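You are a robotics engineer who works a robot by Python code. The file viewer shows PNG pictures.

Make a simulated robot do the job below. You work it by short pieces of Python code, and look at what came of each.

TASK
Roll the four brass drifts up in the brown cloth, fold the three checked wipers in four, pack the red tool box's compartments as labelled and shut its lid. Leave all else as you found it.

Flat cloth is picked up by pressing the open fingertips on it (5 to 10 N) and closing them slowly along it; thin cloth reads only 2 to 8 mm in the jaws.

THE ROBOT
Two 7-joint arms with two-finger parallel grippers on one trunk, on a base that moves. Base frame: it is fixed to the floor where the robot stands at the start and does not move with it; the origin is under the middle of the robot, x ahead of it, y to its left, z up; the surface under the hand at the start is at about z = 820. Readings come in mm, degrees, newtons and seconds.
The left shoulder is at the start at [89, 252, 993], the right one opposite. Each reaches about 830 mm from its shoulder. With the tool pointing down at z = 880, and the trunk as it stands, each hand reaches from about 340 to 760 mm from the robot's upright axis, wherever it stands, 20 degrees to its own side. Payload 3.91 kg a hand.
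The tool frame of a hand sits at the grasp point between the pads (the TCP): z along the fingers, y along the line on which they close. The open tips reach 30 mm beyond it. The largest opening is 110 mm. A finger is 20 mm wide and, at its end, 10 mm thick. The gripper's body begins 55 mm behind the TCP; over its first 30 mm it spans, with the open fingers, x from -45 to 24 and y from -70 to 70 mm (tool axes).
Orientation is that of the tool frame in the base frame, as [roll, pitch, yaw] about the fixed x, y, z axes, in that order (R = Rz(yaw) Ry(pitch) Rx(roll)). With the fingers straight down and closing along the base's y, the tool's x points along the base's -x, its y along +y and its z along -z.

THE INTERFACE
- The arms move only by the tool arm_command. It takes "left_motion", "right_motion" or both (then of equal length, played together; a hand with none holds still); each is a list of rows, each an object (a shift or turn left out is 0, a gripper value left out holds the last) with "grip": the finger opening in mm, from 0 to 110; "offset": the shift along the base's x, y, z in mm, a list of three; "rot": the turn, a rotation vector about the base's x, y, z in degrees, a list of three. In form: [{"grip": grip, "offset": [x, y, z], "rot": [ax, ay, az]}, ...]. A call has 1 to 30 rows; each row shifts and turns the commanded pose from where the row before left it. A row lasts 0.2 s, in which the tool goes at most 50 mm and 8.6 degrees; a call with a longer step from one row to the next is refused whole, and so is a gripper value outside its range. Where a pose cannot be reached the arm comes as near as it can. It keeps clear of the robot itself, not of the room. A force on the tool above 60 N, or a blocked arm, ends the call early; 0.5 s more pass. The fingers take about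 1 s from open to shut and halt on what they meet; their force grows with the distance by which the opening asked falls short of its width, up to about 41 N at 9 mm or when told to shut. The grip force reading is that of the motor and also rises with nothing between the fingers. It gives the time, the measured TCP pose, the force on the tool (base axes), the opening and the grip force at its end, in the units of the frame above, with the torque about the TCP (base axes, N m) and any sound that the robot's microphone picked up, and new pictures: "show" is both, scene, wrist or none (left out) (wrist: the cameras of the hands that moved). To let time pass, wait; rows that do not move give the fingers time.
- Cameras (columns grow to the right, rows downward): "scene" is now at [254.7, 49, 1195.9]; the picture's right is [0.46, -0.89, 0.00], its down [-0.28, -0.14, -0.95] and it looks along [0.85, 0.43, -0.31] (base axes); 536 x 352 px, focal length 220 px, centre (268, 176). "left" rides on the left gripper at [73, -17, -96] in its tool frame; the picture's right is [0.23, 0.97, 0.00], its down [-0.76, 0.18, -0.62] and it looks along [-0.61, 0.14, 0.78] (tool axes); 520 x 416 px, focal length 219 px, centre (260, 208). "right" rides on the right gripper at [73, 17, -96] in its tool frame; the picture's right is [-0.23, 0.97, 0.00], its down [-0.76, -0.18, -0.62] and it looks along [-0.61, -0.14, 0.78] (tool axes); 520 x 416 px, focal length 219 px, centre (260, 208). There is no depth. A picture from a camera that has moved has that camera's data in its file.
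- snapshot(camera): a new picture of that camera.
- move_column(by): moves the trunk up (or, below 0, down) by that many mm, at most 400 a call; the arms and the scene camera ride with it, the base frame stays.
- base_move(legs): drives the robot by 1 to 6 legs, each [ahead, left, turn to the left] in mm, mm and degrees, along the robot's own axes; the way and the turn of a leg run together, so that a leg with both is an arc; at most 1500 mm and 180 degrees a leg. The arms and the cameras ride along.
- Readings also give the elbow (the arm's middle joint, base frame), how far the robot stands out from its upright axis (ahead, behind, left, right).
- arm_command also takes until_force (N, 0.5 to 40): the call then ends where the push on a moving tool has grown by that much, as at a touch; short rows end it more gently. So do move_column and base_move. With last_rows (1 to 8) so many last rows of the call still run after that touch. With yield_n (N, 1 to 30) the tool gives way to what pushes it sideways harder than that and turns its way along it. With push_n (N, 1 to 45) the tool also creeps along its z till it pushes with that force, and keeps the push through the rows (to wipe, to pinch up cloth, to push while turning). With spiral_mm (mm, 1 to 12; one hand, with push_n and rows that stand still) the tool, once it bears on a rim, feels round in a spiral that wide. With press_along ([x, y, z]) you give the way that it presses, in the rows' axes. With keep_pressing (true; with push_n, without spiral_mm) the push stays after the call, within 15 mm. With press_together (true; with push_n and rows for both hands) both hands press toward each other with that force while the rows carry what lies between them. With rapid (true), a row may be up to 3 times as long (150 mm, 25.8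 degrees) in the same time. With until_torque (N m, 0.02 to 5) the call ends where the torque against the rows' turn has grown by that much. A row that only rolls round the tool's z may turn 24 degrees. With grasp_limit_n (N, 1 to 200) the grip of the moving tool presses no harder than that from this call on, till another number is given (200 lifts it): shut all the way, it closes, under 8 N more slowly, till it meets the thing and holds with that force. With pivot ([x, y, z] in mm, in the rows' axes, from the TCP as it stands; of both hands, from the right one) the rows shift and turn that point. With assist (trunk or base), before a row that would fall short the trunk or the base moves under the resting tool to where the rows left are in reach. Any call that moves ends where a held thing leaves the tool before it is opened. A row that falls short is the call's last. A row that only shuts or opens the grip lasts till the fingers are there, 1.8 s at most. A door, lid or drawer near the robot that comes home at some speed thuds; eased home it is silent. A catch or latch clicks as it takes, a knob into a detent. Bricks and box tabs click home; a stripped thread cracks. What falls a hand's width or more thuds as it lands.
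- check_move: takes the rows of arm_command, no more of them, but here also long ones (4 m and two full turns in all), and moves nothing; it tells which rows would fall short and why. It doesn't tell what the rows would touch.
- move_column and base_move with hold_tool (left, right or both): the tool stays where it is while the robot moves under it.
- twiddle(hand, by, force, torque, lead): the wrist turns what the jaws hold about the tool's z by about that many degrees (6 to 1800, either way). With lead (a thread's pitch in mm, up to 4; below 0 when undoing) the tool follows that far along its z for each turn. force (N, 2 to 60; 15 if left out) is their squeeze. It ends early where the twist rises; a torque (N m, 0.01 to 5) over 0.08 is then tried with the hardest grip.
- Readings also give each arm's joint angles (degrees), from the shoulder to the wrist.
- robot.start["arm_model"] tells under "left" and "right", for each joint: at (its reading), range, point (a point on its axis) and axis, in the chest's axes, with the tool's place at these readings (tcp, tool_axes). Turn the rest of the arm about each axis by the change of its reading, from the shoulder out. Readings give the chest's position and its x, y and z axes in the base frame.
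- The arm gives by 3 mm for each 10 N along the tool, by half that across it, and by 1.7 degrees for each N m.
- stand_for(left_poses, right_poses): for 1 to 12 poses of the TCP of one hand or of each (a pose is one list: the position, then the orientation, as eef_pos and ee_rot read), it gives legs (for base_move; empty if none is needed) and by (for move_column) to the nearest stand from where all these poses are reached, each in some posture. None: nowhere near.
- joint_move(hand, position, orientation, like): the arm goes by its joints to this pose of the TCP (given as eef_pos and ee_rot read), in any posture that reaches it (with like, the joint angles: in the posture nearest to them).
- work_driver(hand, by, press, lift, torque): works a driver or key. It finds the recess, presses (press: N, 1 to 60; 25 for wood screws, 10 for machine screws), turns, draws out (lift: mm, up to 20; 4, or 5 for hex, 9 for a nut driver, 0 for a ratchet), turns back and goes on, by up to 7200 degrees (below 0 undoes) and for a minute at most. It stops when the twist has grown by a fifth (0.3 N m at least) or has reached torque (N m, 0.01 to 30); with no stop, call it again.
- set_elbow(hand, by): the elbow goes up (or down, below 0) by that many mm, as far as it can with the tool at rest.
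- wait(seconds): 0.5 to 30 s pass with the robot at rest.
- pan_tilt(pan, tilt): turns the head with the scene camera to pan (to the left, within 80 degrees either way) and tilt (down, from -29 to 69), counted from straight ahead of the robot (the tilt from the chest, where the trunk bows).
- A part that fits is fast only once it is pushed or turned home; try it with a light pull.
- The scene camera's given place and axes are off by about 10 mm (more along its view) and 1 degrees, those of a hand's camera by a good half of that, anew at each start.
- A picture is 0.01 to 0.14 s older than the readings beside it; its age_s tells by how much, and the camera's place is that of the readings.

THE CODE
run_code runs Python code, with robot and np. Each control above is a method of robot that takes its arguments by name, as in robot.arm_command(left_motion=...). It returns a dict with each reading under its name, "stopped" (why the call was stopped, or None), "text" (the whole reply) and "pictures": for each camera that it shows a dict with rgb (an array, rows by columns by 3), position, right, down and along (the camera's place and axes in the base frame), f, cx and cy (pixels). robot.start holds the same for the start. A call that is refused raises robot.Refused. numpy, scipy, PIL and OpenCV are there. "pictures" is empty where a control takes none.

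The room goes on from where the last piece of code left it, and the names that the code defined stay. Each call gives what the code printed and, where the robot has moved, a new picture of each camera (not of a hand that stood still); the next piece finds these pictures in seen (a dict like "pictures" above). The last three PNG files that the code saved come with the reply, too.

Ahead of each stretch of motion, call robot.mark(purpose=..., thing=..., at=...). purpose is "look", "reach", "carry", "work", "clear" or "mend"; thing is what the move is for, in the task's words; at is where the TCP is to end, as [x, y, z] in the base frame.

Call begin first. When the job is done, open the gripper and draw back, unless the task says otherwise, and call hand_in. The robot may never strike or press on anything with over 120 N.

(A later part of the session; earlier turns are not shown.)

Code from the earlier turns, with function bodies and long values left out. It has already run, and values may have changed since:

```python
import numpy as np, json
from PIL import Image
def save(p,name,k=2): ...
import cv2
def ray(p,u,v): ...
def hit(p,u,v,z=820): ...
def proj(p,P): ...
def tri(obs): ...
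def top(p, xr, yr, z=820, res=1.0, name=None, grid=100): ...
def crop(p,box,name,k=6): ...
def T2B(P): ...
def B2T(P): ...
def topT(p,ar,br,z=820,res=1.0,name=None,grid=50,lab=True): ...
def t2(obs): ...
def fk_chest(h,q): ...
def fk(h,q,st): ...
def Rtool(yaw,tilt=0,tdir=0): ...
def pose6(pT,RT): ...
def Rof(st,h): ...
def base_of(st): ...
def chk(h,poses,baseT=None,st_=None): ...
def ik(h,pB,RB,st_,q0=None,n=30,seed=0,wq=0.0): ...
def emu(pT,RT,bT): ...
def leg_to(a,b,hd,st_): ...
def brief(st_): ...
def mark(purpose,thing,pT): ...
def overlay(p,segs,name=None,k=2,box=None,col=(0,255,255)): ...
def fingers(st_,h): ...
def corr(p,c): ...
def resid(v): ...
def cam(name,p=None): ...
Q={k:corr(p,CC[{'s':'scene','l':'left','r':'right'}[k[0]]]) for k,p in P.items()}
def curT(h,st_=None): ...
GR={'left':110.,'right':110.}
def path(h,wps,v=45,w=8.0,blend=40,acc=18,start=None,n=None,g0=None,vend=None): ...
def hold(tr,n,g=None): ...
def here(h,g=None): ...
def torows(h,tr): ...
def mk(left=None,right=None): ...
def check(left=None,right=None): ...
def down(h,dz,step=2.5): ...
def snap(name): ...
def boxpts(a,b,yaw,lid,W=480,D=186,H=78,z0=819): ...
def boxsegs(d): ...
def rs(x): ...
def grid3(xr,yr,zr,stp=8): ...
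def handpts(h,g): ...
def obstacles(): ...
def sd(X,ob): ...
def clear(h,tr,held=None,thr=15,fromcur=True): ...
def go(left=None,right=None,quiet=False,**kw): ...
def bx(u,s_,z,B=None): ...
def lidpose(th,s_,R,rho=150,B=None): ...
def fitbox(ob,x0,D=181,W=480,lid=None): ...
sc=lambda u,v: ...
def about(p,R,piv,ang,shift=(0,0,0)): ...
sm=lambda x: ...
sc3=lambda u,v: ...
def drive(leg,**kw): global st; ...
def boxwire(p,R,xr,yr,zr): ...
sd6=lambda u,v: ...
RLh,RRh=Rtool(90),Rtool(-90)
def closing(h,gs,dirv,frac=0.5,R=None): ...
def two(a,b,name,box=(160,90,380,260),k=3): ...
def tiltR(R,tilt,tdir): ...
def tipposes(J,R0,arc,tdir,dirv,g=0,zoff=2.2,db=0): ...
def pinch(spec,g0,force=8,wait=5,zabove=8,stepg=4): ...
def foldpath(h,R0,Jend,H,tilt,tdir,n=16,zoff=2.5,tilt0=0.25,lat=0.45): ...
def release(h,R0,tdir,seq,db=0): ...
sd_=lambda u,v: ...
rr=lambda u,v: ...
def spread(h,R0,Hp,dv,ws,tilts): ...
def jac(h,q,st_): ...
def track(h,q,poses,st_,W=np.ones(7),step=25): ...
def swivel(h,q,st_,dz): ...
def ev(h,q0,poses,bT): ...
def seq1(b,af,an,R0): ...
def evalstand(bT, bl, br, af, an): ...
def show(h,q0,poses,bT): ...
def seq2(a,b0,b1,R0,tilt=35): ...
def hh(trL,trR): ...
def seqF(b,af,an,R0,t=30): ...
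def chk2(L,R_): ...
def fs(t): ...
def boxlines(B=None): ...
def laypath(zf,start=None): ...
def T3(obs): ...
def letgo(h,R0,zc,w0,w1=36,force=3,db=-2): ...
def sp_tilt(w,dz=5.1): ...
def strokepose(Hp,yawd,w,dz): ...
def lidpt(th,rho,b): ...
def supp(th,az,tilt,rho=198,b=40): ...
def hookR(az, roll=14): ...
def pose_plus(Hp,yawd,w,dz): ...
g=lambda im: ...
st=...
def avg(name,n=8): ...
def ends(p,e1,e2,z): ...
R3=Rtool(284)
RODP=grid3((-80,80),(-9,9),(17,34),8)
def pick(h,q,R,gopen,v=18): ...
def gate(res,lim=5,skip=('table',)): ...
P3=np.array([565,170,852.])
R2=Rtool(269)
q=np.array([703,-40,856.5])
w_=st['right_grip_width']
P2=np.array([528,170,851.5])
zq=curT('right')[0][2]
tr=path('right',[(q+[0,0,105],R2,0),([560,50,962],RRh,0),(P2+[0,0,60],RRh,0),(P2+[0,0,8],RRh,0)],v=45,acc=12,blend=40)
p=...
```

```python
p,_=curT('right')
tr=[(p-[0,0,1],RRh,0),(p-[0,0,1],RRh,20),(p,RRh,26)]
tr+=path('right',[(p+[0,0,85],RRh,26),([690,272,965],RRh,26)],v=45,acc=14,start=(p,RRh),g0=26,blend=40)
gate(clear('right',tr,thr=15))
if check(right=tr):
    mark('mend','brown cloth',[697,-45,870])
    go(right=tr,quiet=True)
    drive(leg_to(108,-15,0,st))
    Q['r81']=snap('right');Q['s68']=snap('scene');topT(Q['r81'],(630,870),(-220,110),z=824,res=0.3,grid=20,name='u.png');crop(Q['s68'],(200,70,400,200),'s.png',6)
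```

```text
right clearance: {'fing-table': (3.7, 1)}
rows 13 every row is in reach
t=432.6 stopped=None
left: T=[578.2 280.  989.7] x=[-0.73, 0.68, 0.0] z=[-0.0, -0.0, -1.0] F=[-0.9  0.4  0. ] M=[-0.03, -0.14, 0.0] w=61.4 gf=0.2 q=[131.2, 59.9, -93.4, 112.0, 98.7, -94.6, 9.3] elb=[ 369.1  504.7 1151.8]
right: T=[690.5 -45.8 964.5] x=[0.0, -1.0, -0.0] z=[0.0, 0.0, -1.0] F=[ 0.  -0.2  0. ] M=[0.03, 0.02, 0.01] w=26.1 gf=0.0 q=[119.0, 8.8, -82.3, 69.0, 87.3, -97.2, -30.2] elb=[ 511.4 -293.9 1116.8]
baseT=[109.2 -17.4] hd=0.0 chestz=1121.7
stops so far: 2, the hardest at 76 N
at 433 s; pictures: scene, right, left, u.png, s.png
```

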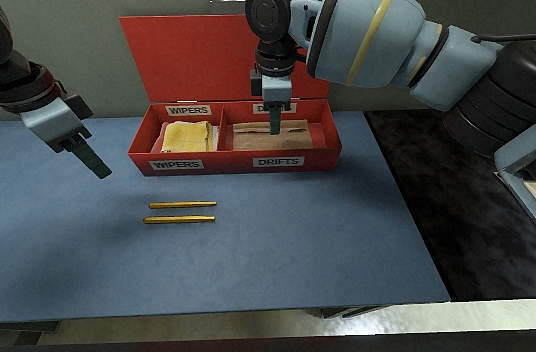

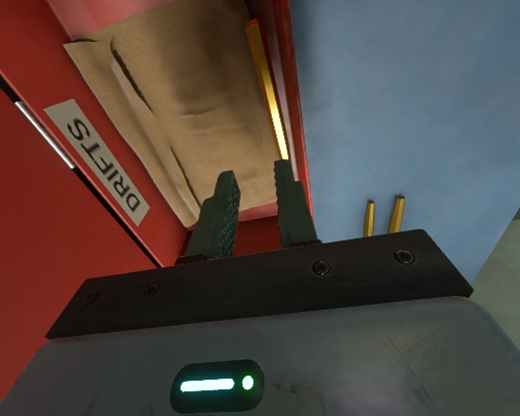

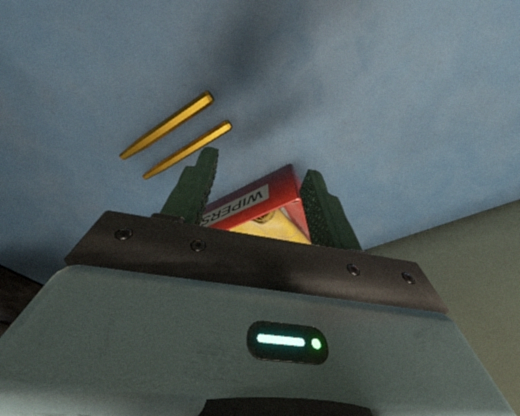

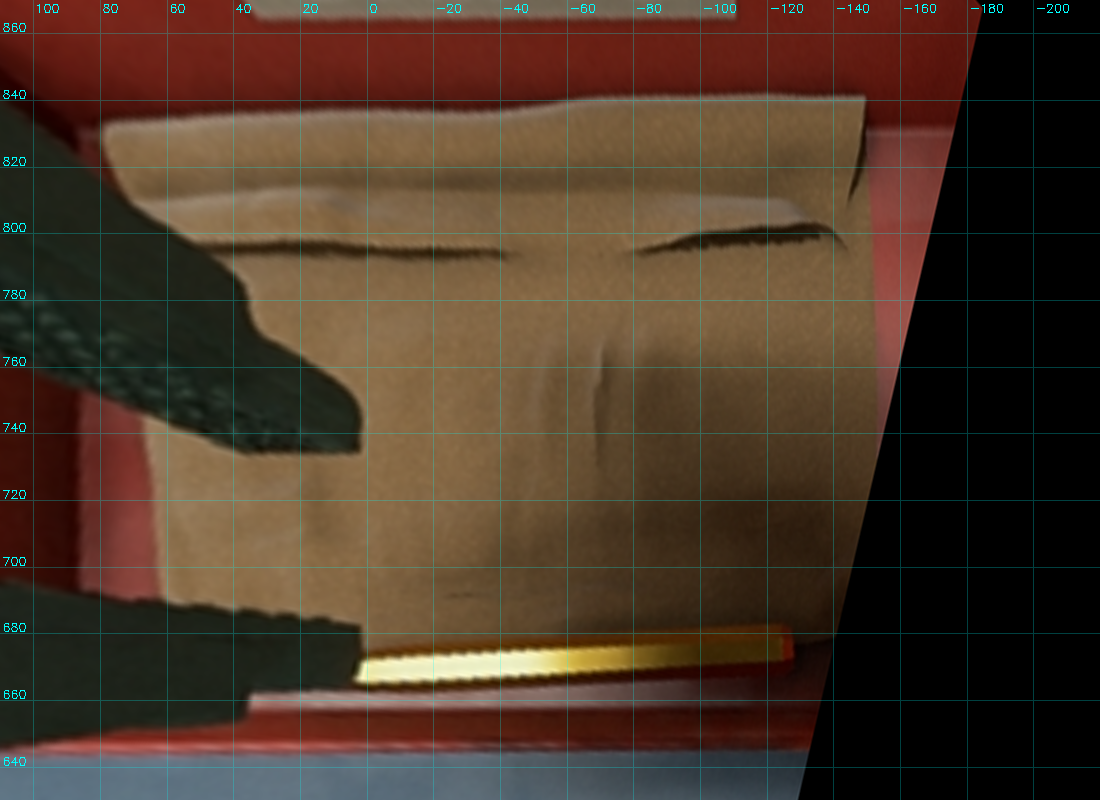

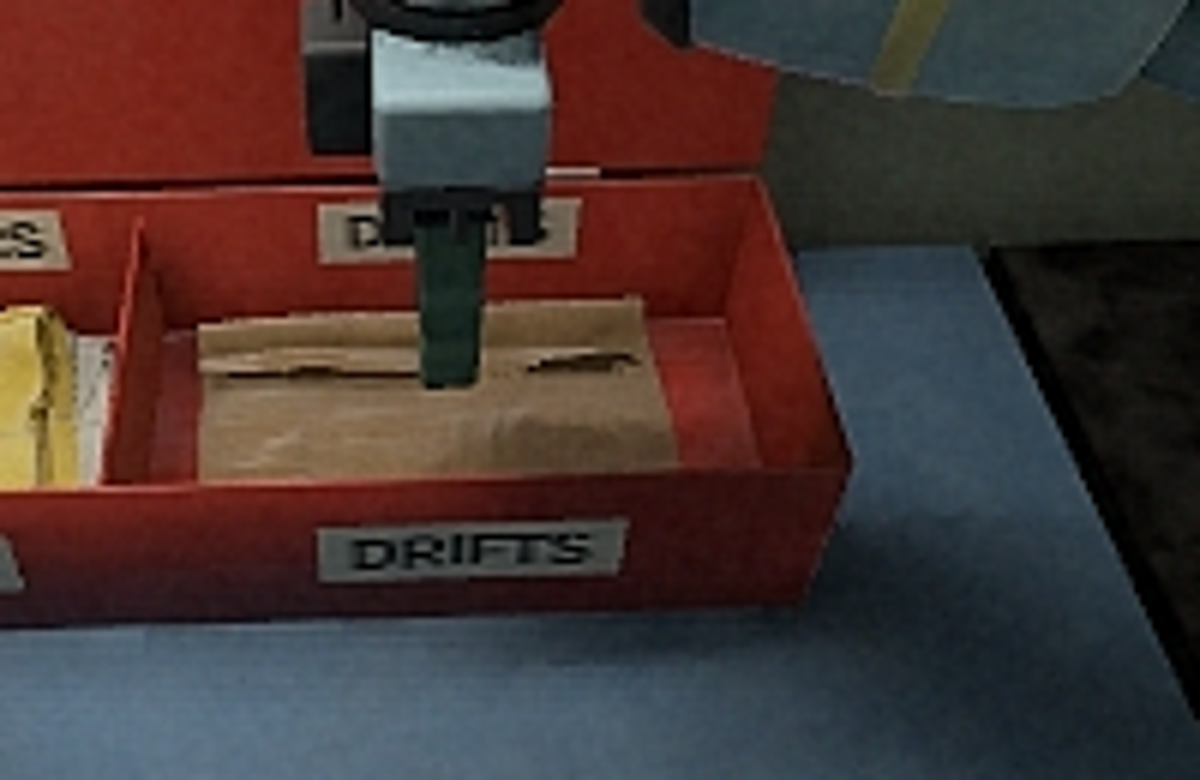

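```python
tr=path('right',[([706.5,-43,920],RRh,28),([706.5,-43,880],RRh,28)],v=35,acc=14)
gate(clear('right',tr+[(np.array([706.5,-43,853.]),RRh,28)],thr=15))
mark('mend','brown cloth',[718,-43,853])
go(right=tr,quiet=True)
pinch({'right':((706.5,-43),RRh,(1,0,0))},28,force=8,zabove=11,stepg=3)
Q['r82']=snap('right');crop(Q['r82'],(0,0,420,260),'t.png',3)
```

```text
right clearance: {'fing-table': (5.0, 6), 'body-front': (11.0, 6)}
t=437.5 stopped=None
left: T=[577.3 280.4 989.8] x=[-0.73, 0.68, 0.0] z=[-0.0, -0.0, -1.0] F=[-0.4  0.3  0.3] M=[-0.02, -0.07, 0.0] w=61.4 gf=0.1 q=[131.2, 59.9, -93.4, 112.0, 98.7, -94.6, 9.3] elb=[ 369.1  504.7 1151.8]
right: T=[718.1 -42.5 854. ] x=[-0.0, -1.0, 0.0] z=[0.0, -0.0, -1.0] F=[-1.2 -0.9  8.1] M=[-0.04, 0.18, 0.01] w=1.7 gf=41.4 q=[109.2, 4.3, -85.1, 57.1, 79.6, -88.2, -37.5] elb=[ 507.4 -267.6 1057.9]
baseT=[109.2 -17.2] hd=0.0 chestz=1122.0
right joints allow a turn about the tool's z of: [210.0, -130.0]
stops so far: 2, the hardest at 76 N
at 438 s; pictures: scene, right, t.png
```

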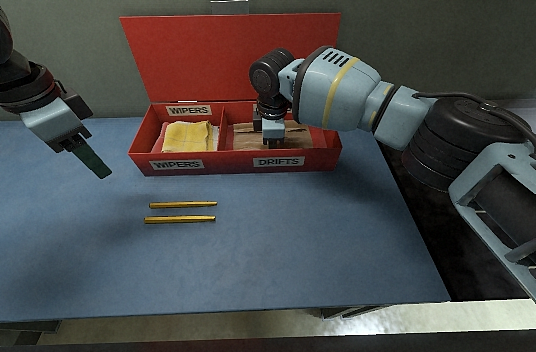

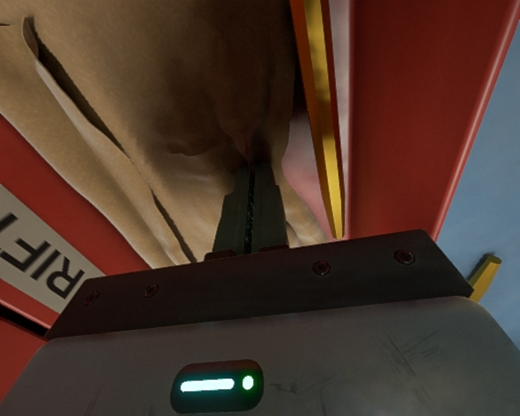

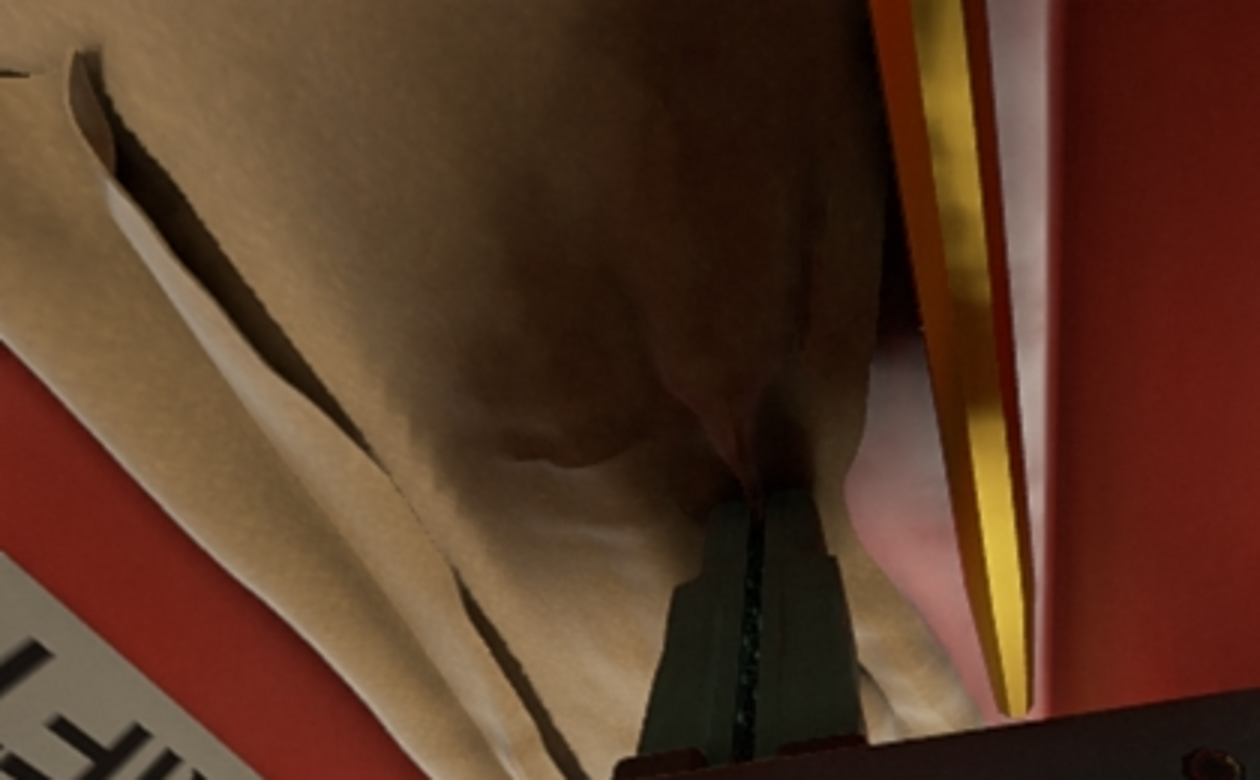

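```python
tr=path('right',[([722,-43,900],RRh,0),([735,-43,975],RRh,0)],v=16,acc=6);tr+=hold(tr,2)
gate(clear('right',tr,thr=12))
go(right=tr)
Q['r83']=snap('right');Q['s69']=snap('scene');crop(Q['r83'],(60,0,420,260),'t.png',3);crop(Q['s69'],(200,70,400,200),'s.png',6)
```

```text
right clearance: {'fing-table': (9.7, 1)}
t=440.4 stopped=None
left: T=[578.  280.8 989.5] x=[-0.73, 0.68, 0.0] z=[-0.0, -0.0, -1.0] F=[-0.7  0.4  0.6] M=[-0.02, -0.11, 0.0] w=61.4 gf=0.1 q=[131.2, 59.9, -93.4, 112.0, 98.7, -94.6, 9.3] elb=[ 369.1  504.7 1151.8]
right: T=[735.1 -44.  971.4] x=[0.01, -1.0, -0.0] z=[0.0, 0.0, -1.0] F=[ 0.3 -0.  -0.3] M=[-0.01, 0.06, -0.01] w=1.7 gf=41.3 q=[118.9, 1.8, -78.8, 51.3, 82.8, -98.6, -41.5] elb=[ 511.8 -253.2 1117.9]
baseT=[109.2 -17.2] hd=0.0 chestz=1121.8
right joints allow a turn about the tool's z of: [210.0, -130.0]
stops so far: 2, the hardest at 76 N
at 441 s; pictures: scene, right, t.png, s.png
```

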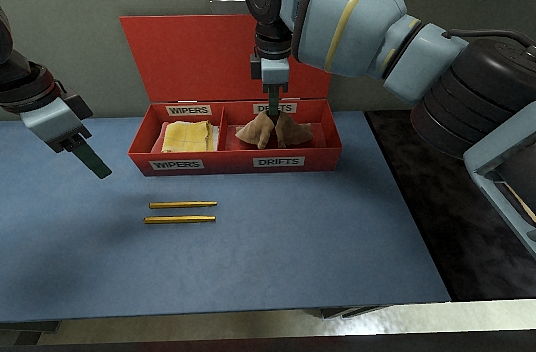

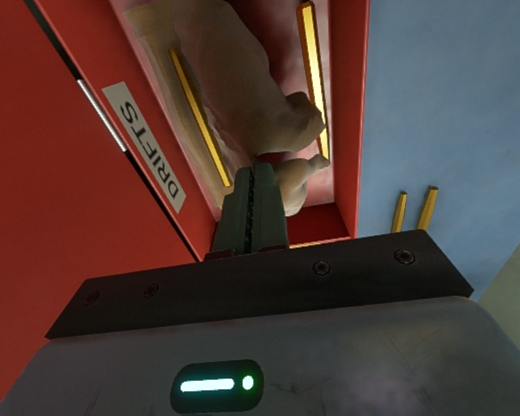

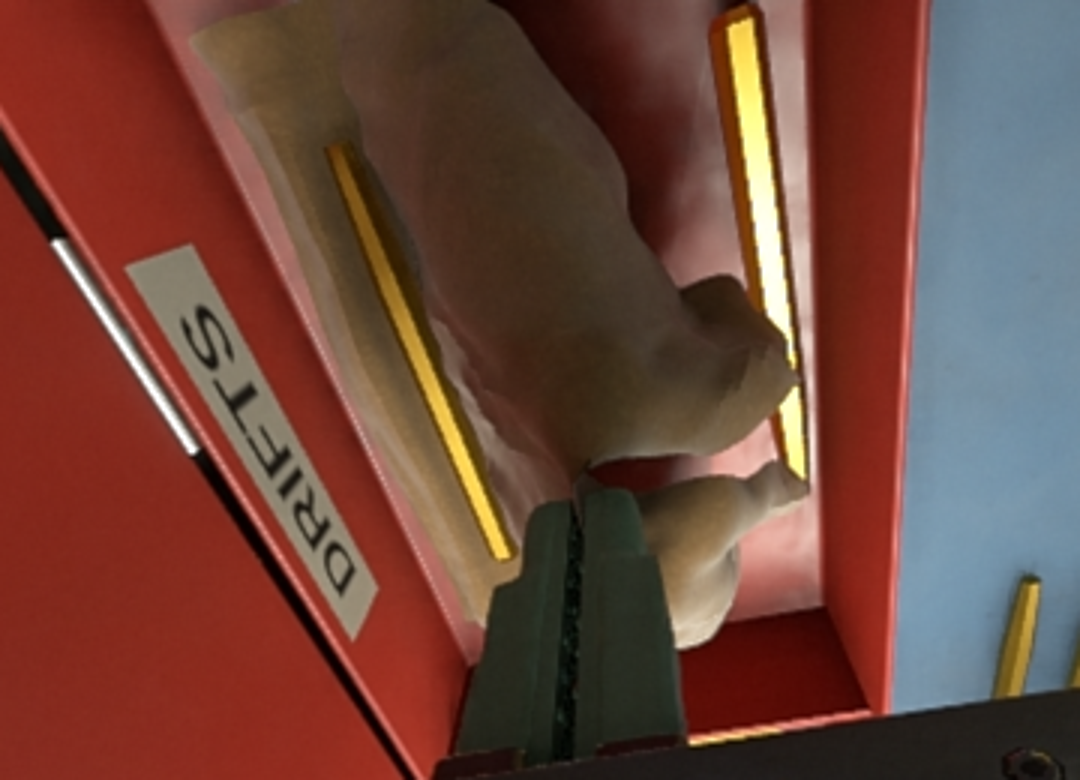

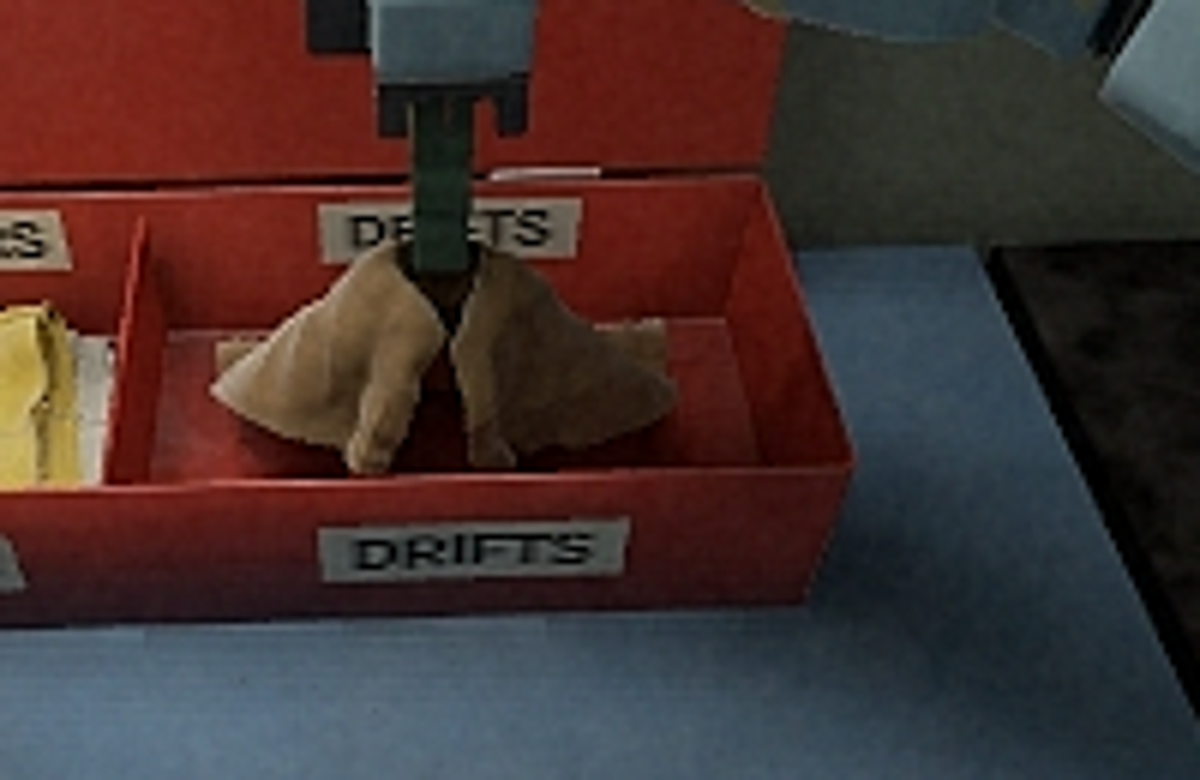

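```python
tr=path('right',[([712,-44,1012],RRh,0),([660,-45,1045],RRh,0),([590,-45,1030],RRh,0),([490,-45,935],RRh,0),([445,-45,872],RRh,0),([432,-45,858],RRh,0)],v=26,acc=8,blend=35)
gate(clear('right',tr,thr=12));print(min(hh(here('left'),tr)))
if check(right=tr):
    mark('mend','brown cloth',[432,-45,856])
    go(right=tr)
    Q['r84']=snap('right');Q['s70']=snap('scene');crop(Q['s70'],(180,90,420,320),'s.png',5);topT(Q['s70'],(360,680),(-200,120),z=821,res=0.4,grid=20,name='u.png')
```

```text
right clearance: {'fing-table': (10.0, 19)}
179
rows 19 every row is in reach
t=444.8 stopped=None
left: T=[578.  280.7 989.5] x=[-0.73, 0.68, 0.0] z=[-0.0, -0.0, -1.0] F=[-0.2  0.7  0. ] M=[-0.09, -0.06, 0.0] w=61.4 gf=0.0 q=[131.2, 59.9, -93.4, 112.0, 98.7, -94.6, 9.3] elb=[ 369.2  504.7 1151.1]
right: T=[432.5 -45.2 857.9] x=[-0.0, -1.0, 0.0] z=[-0.01, 0.0, -1.0] F=[ 0.4 -0.   0. ] M=[0.0, 0.06, 0.0] w=1.7 gf=40.9 q=[110.3, 17.9, -94.9, 125.5, 79.3, -88.5, 18.1] elb=[ 499.6 -345.9 1060.9]
baseT=[109.2 -17.2] hd=0.0 chestz=1121.7
right joints allow a turn about the tool's z of: [160.0, -190.0]
stops so far: 2, the hardest at 76 N
at 445 s; pictures: scene, right, s.png, u.png
```

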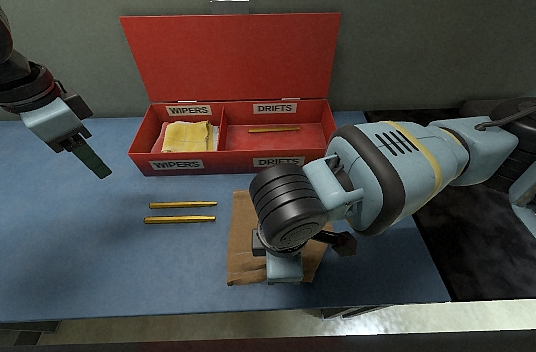

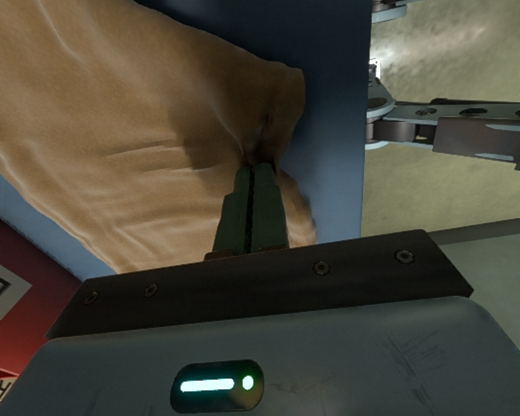

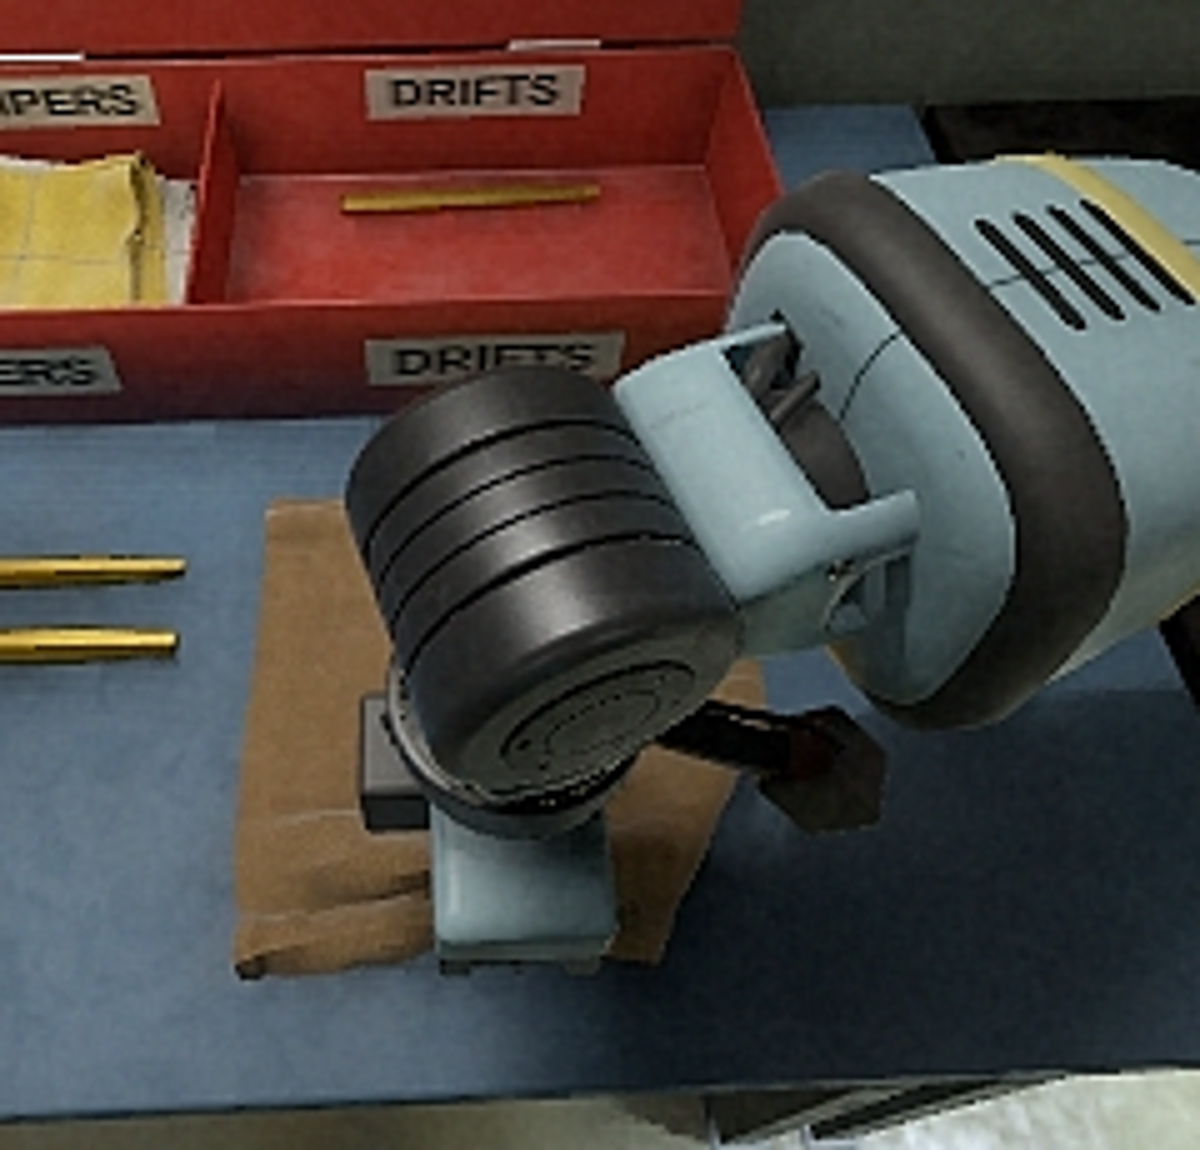

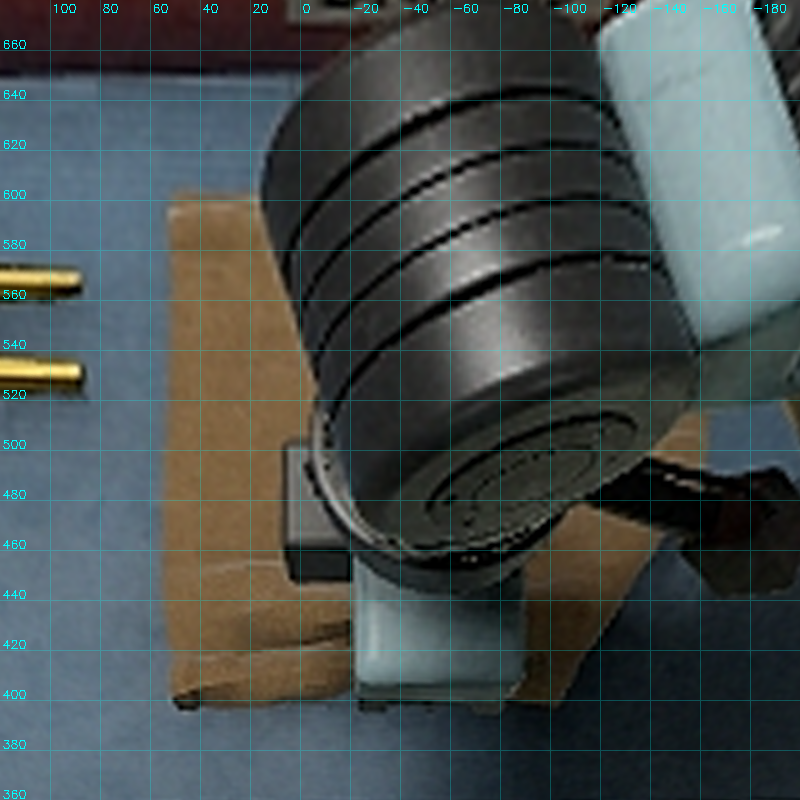

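```python
p,_=curT('right')
trR=[(p-[0,0,3],RRh,0),(p-[4,0,4],RRh,14),(p-[8,0,2],RRh,24)]
trR+=path('right',[(p+[-8,0,40],RRh,24),([585,-138,900],RRh,24),([590,-139,872],RRh,24)],v=45,acc=14,start=trR[-1][:2],g0=24,blend=30)
trL=path('left',[([585,40,915],Rtool(95),24),([590,33,872],RLh,24)],v=40,acc=10,n=len(trR))
print(hh(trL,trR));gate(clear('right',trR,thr=12));gate(clear('left',trL,thr=12))
if check(left=trL,right=trR) and min(hh(trL,trR))>20:
    mark('mend','brown cloth',[590,-139,850])
    go(left=trL,right=trR)
    Q['l55']=snap('left');Q['r85']=snap('right');Q['s71']=snap('scene')
    a_=topT(Q['l55'],(540,640),(-10,90),z=820.5,res=0.2,grid=10);b_=topT(Q['r85'],(540,640),(-190,-90),z=820.5,res=0.2,grid=10)
    Image.fromarray(np.hstack([a_,b_])).save('t.png');topT(Q['s71'],(360,680),(-200,120),z=821,res=0.4,grid=20,name='u.png')
```

```text
[207, 195, 175, 146, 115, 84, 56, 37, 33, 42, 42, 42]
right clearance: {'fing-table': (5.9, 2)}
left clearance: {}
rows 12 every row is in reach
t=447.7 stopped=None
left: T=[589.5  32.7 871.3] x=[0.0, 1.0, 0.0] z=[-0.0, 0.0, -1.0] F=[-0.4  0.8  0.5] M=[-0.09, -0.08, 0.01] w=24.4 gf=0.0 q=[118.0, 21.2, -97.7, 99.4, 88.1, -82.5, -11.5] elb=[ 500.2  324.2 1104.1]
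right: T=[ 589.4 -138.7  872.4] x=[0.0, -1.0, 0.0] z=[-0.0, -0.0, -1.0] F=[0.2 0.  0.1] M=[0.0, 0.02, 0.01] w=24.4 gf=0.0 q=[112.8, 32.2, -91.1, 105.6, 83.9, -87.2, -16.6] elb=[ 473.6 -423.6 1079.9]
baseT=[109.2 -17.2] hd=0.0 chestz=1121.9
left joints allow a turn about the tool's z of: [160.0, -180.0]
right joints allow a turn about the tool's z of: [190.0, -150.0]
stops so far: 2, the hardest at 76 N
at 448 s; pictures: scene, right, left, t.png, u.png
```

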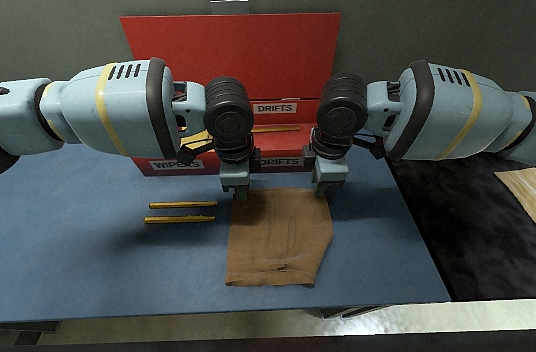

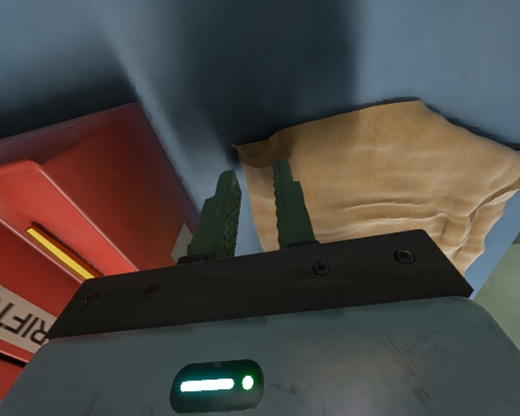

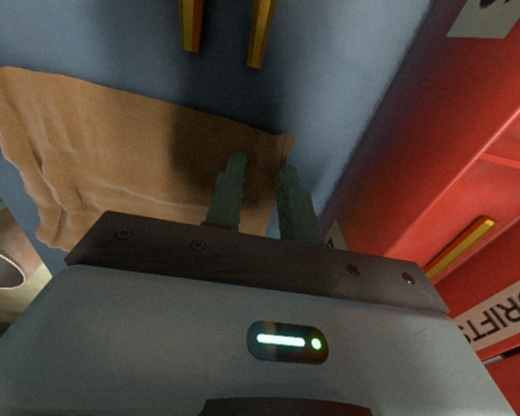

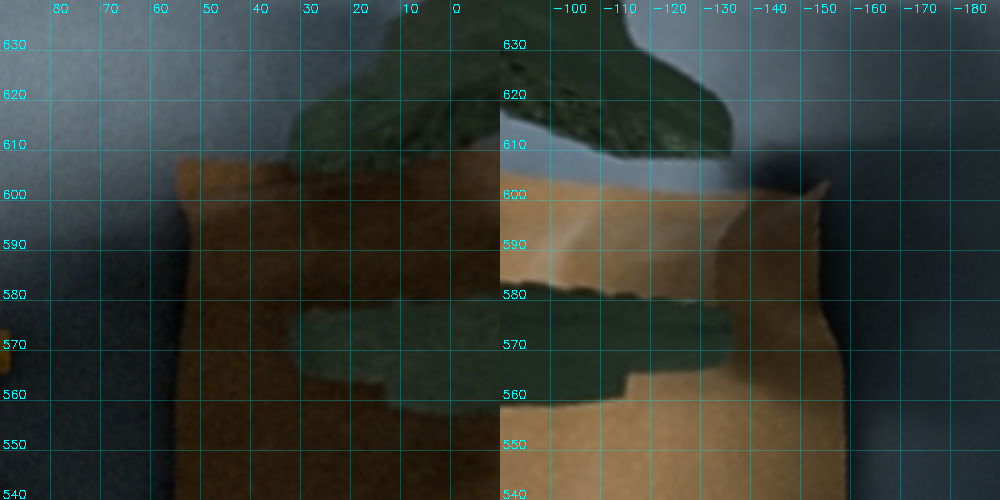

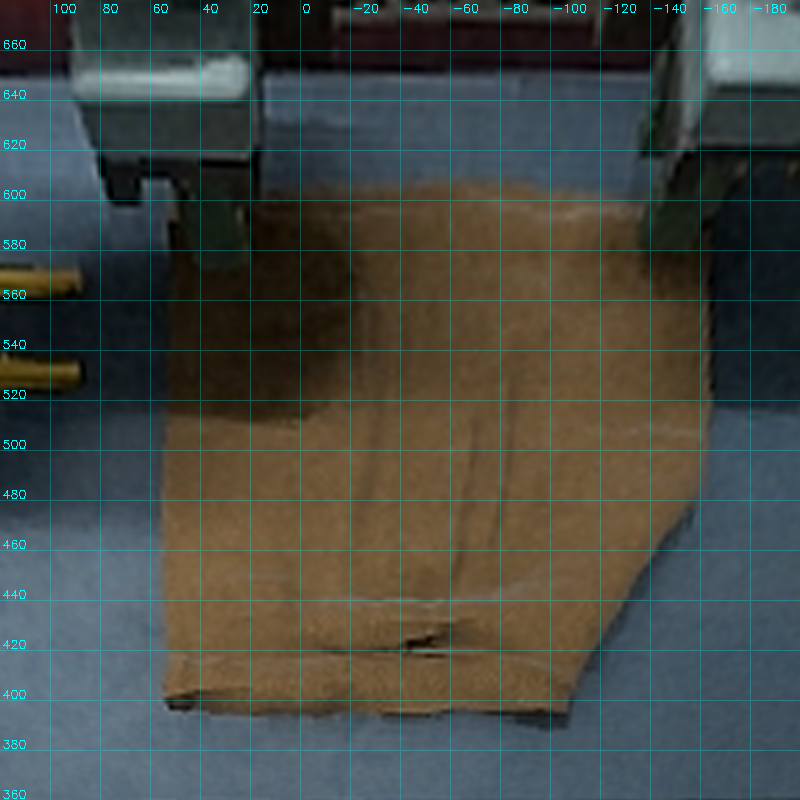

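```python
ps=snap('scene');pl=snap('left');pr=snap('right')
Image.fromarray(cv2.resize(g(ps['rgb']),None,fx=2,fy=2,interpolation=cv2.INTER_CUBIC)).save('s.png')
A=topT(pl,(350,680),(-230,120),z=821,res=0.6);B=topT(pr,(350,680),(-230,120),z=821,res=0.6)
Image.fromarray(g(np.hstack([A,B]))).save('t.png')
Image.fromarray(g(np.hstack([pl['rgb'],pr['rgb']]))).save('w.png')
print(curT('left')[0],curT('right')[0],GR)
```

```text
[589.5  32.7 871.3] [ 589.4 -138.7  872.4] {'left': 24.0, 'right': 24.0}
at 448 s; pictures: s.png, t.png, w.png
```

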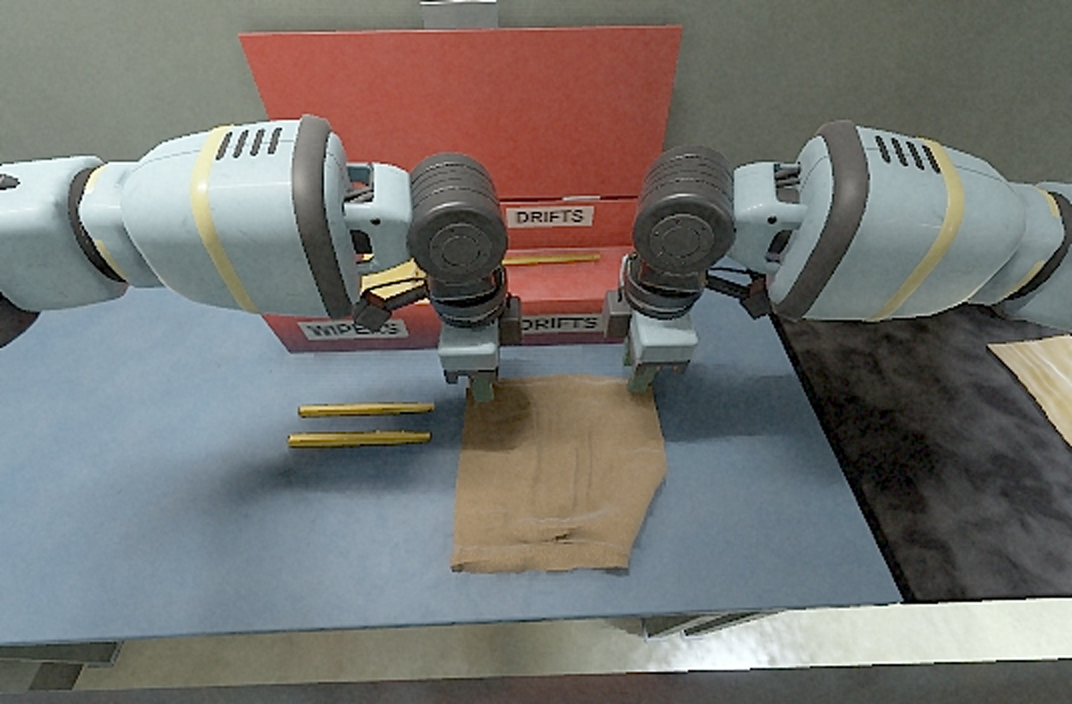

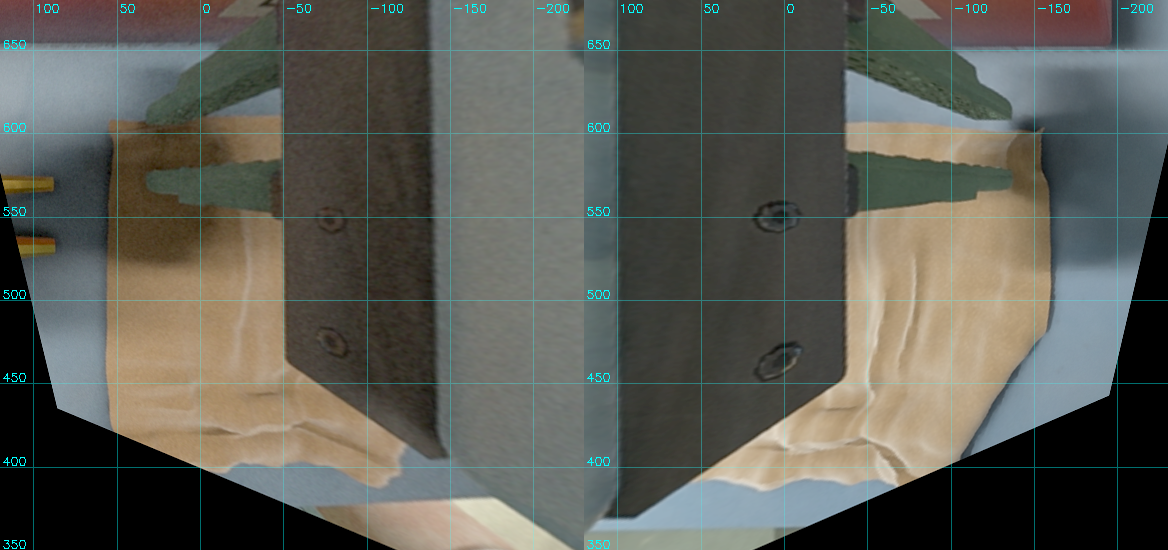

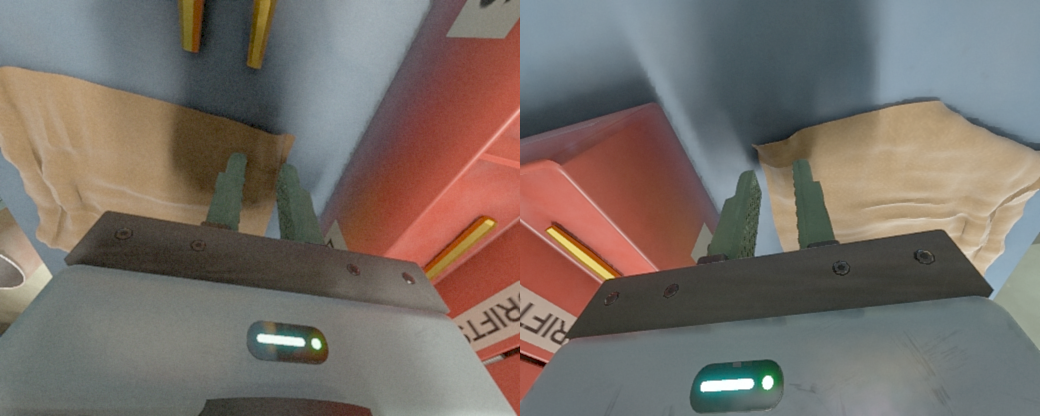

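```python
mark('mend','brown cloth',(590,33,850))
r=pinch({'left':((590,33),RLh,(-1,0,0)),'right':((585,-135),RRh,(-1,0,0))},24,force=8,stepg=3)
print(curT('left')[0],curT('right')[0])
```

```text
t=451.2 stopped=None
left: T=[582.   32.9 849. ] x=[-0.0, 1.0, -0.0] z=[0.01, -0.0, -1.0] F=[1.7 0.9 8.6] M=[-0.06, -0.13, -0.01] w=2.3 gf=6.0 q=[115.6, 21.6, -98.6, 100.9, 84.8, -80.7, -9.8] elb=[ 499.2  326.9 1089.9]
right: T=[ 576.4 -134.2  850.3] x=[0.0, -1.0, -0.01] z=[0.01, 0.01, -1.0] F=[1.8 0.7 8. ] M=[0.01, 0.05, 0.01] w=2.3 gf=5.7 q=[110.2, 32.3, -92.0, 107.8, 80.5, -85.6, -14.3] elb=[ 471.  -425.  1065.9]
baseT=[109.2 -17.2] hd=0.0 chestz=1121.8
left joints allow a turn about the tool's z of: [160.0, -180.0]
right joints allow a turn about the tool's z of: [190.0, -150.0]
stops so far: 2, the hardest at 76 N
[582.   32.9 849. ] [ 576.4 -134.2  850.3]
at 451 s; pictures: scene, right, left
```

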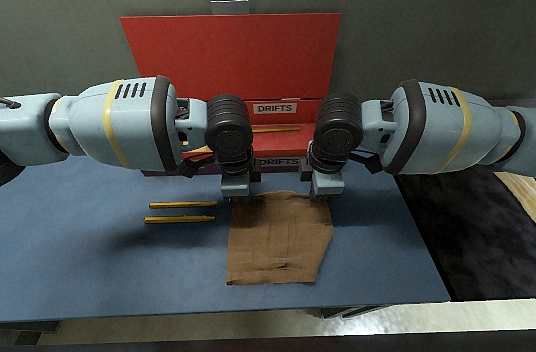

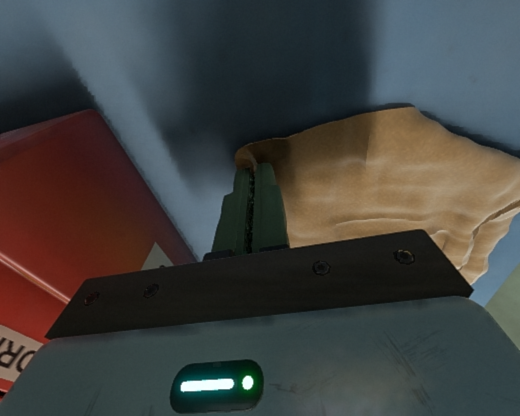

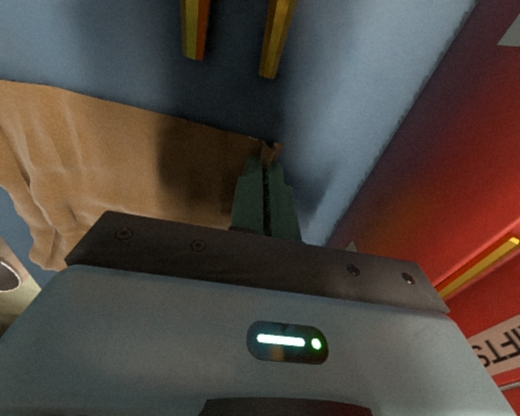

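```python
L=path('left',[((583,33,900),RLh,0),((598,33,1058),RLh,0)],v=30,acc=10)
R_=path('right',[((580,-134.5,901),RRh,0),((598,-135,1059.5),RRh,0)],v=30,acc=10,n=len(L))
print(len(L),len(R_),min(hh(L,R_)))
gate(clear('left',L));gate(clear('right',R_))
check(left=L,right=R_)
```

```text
10 10 38
left clearance: {'fing-table': (7.7, 1), 'body-front': (14.9, 1)}
right clearance: {'fing-table': (9.0, 1)}
rows 10 every row is in reach
at 451 s; pictures: scene
```

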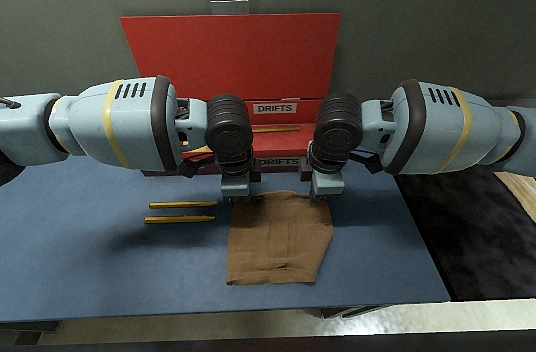

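```python
mark('mend','brown cloth',(598,33,1058))
r=go(left=L,right=R_)
ps=snap('scene');pl=snap('left');pr=snap('right')
Image.fromarray(cv2.resize(g(ps['rgb']),None,fx=2,fy=2,interpolation=cv2.INTER_CUBIC)).save('s.png')
```

```text
t=453.7 stopped=None
left: T=[ 596.6   33.8 1054.1] x=[0.01, 1.0, -0.0] z=[-0.01, -0.0, -1.0] F=[-0.4  0.1  0. ] M=[-0.05, -0.08, 0.0] w=2.0 gf=5.7 q=[132.7, 20.4, -86.0, 93.7, 104.3, -97.9, -15.2] elb=[ 490.9  319.2 1194.9]
right: T=[ 596.7 -135.3 1054.8] x=[-0.01, -1.0, 0.0] z=[-0.01, -0.0, -1.0] F=[0.2 0.3 0. ] M=[0.01, 0.05, 0.0] w=2.3 gf=5.6 q=[130.7, 29.5, -83.3, 99.1, 103.0, -101.0, -18.3] elb=[ 474.4 -410.  1181.1]
baseT=[109.1 -17.3] hd=0.0 chestz=1123.9
left joints allow a turn about the tool's z of: [150.0, -210.0]
right joints allow a turn about the tool's z of: [210.0, -150.0]
stops so far: 2, the hardest at 76 N
at 455 s; pictures: scene, right, left, s.png
```

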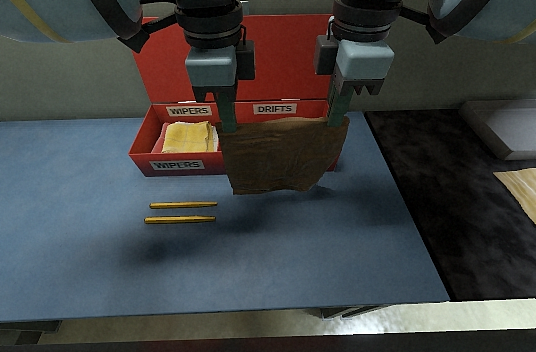

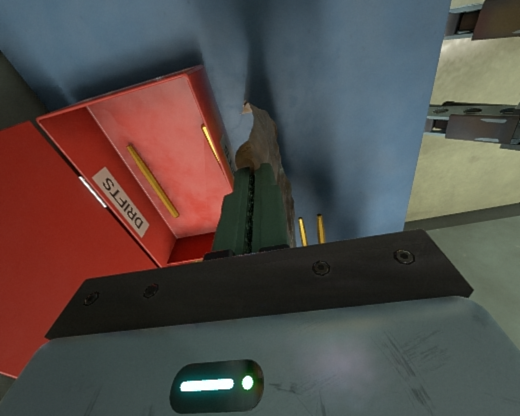

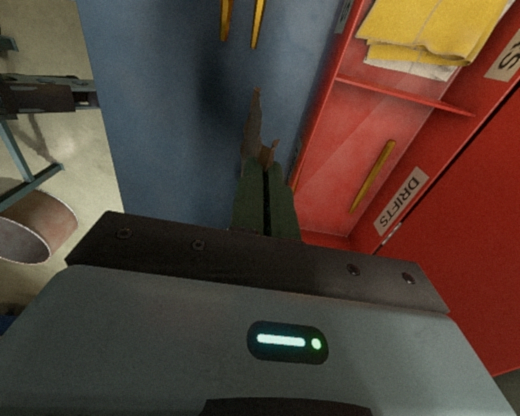

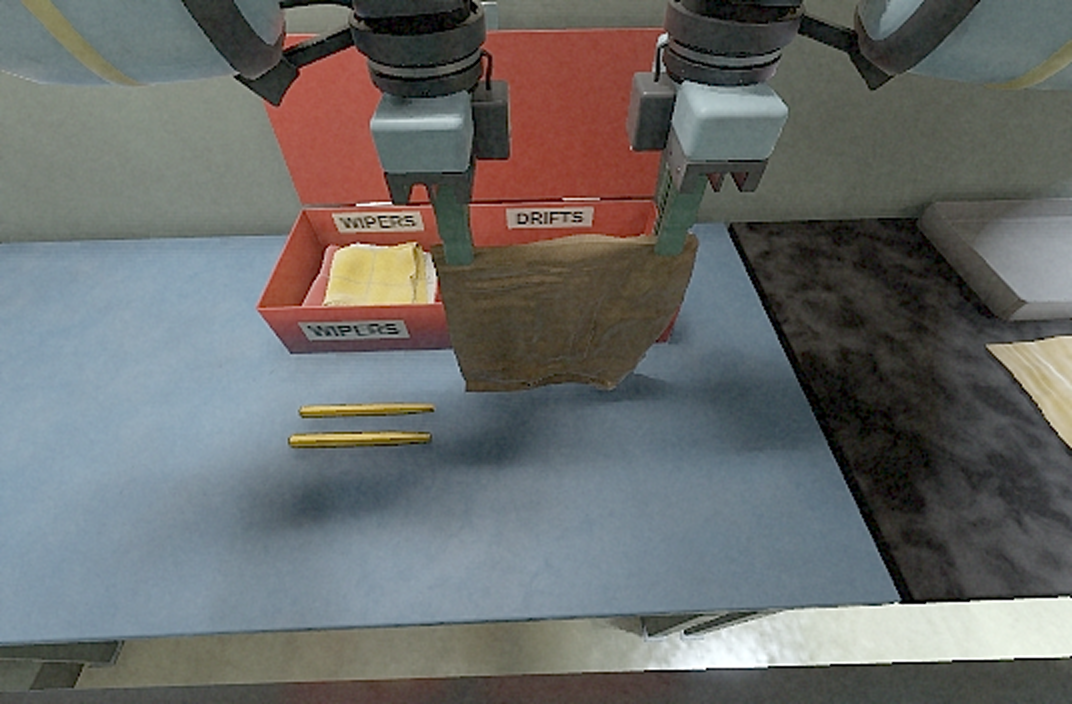

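```python
ps=avg('scene',4) if 'avg' in globals() else ps
def cr(p,box,k): 
    x0,y0,x1,y1=box;return cv2.resize(g(p['rgb'][y0:y1,x0:x1]),None,fx=k,fy=k,interpolation=cv2.INTER_CUBIC)
Image.fromarray(cr(ps,(205,105,365,215),6)).save('s.png')
Image.fromarray(np.hstack([cr(pr,(190,70,330,220),4),cr(pl,(190,70,330,220),4)])).save('w.png')
A=topT(pl,(620,860),(-230,120),z=829,res=0.6);B=topT(pr,(620,860),(-230,120),z=829,res=0.6)
Image.fromarray(g(np.hstack([A,B]))).save('t.png')
```

```text
at 456 s; pictures: s.png, w.png, t.png
```

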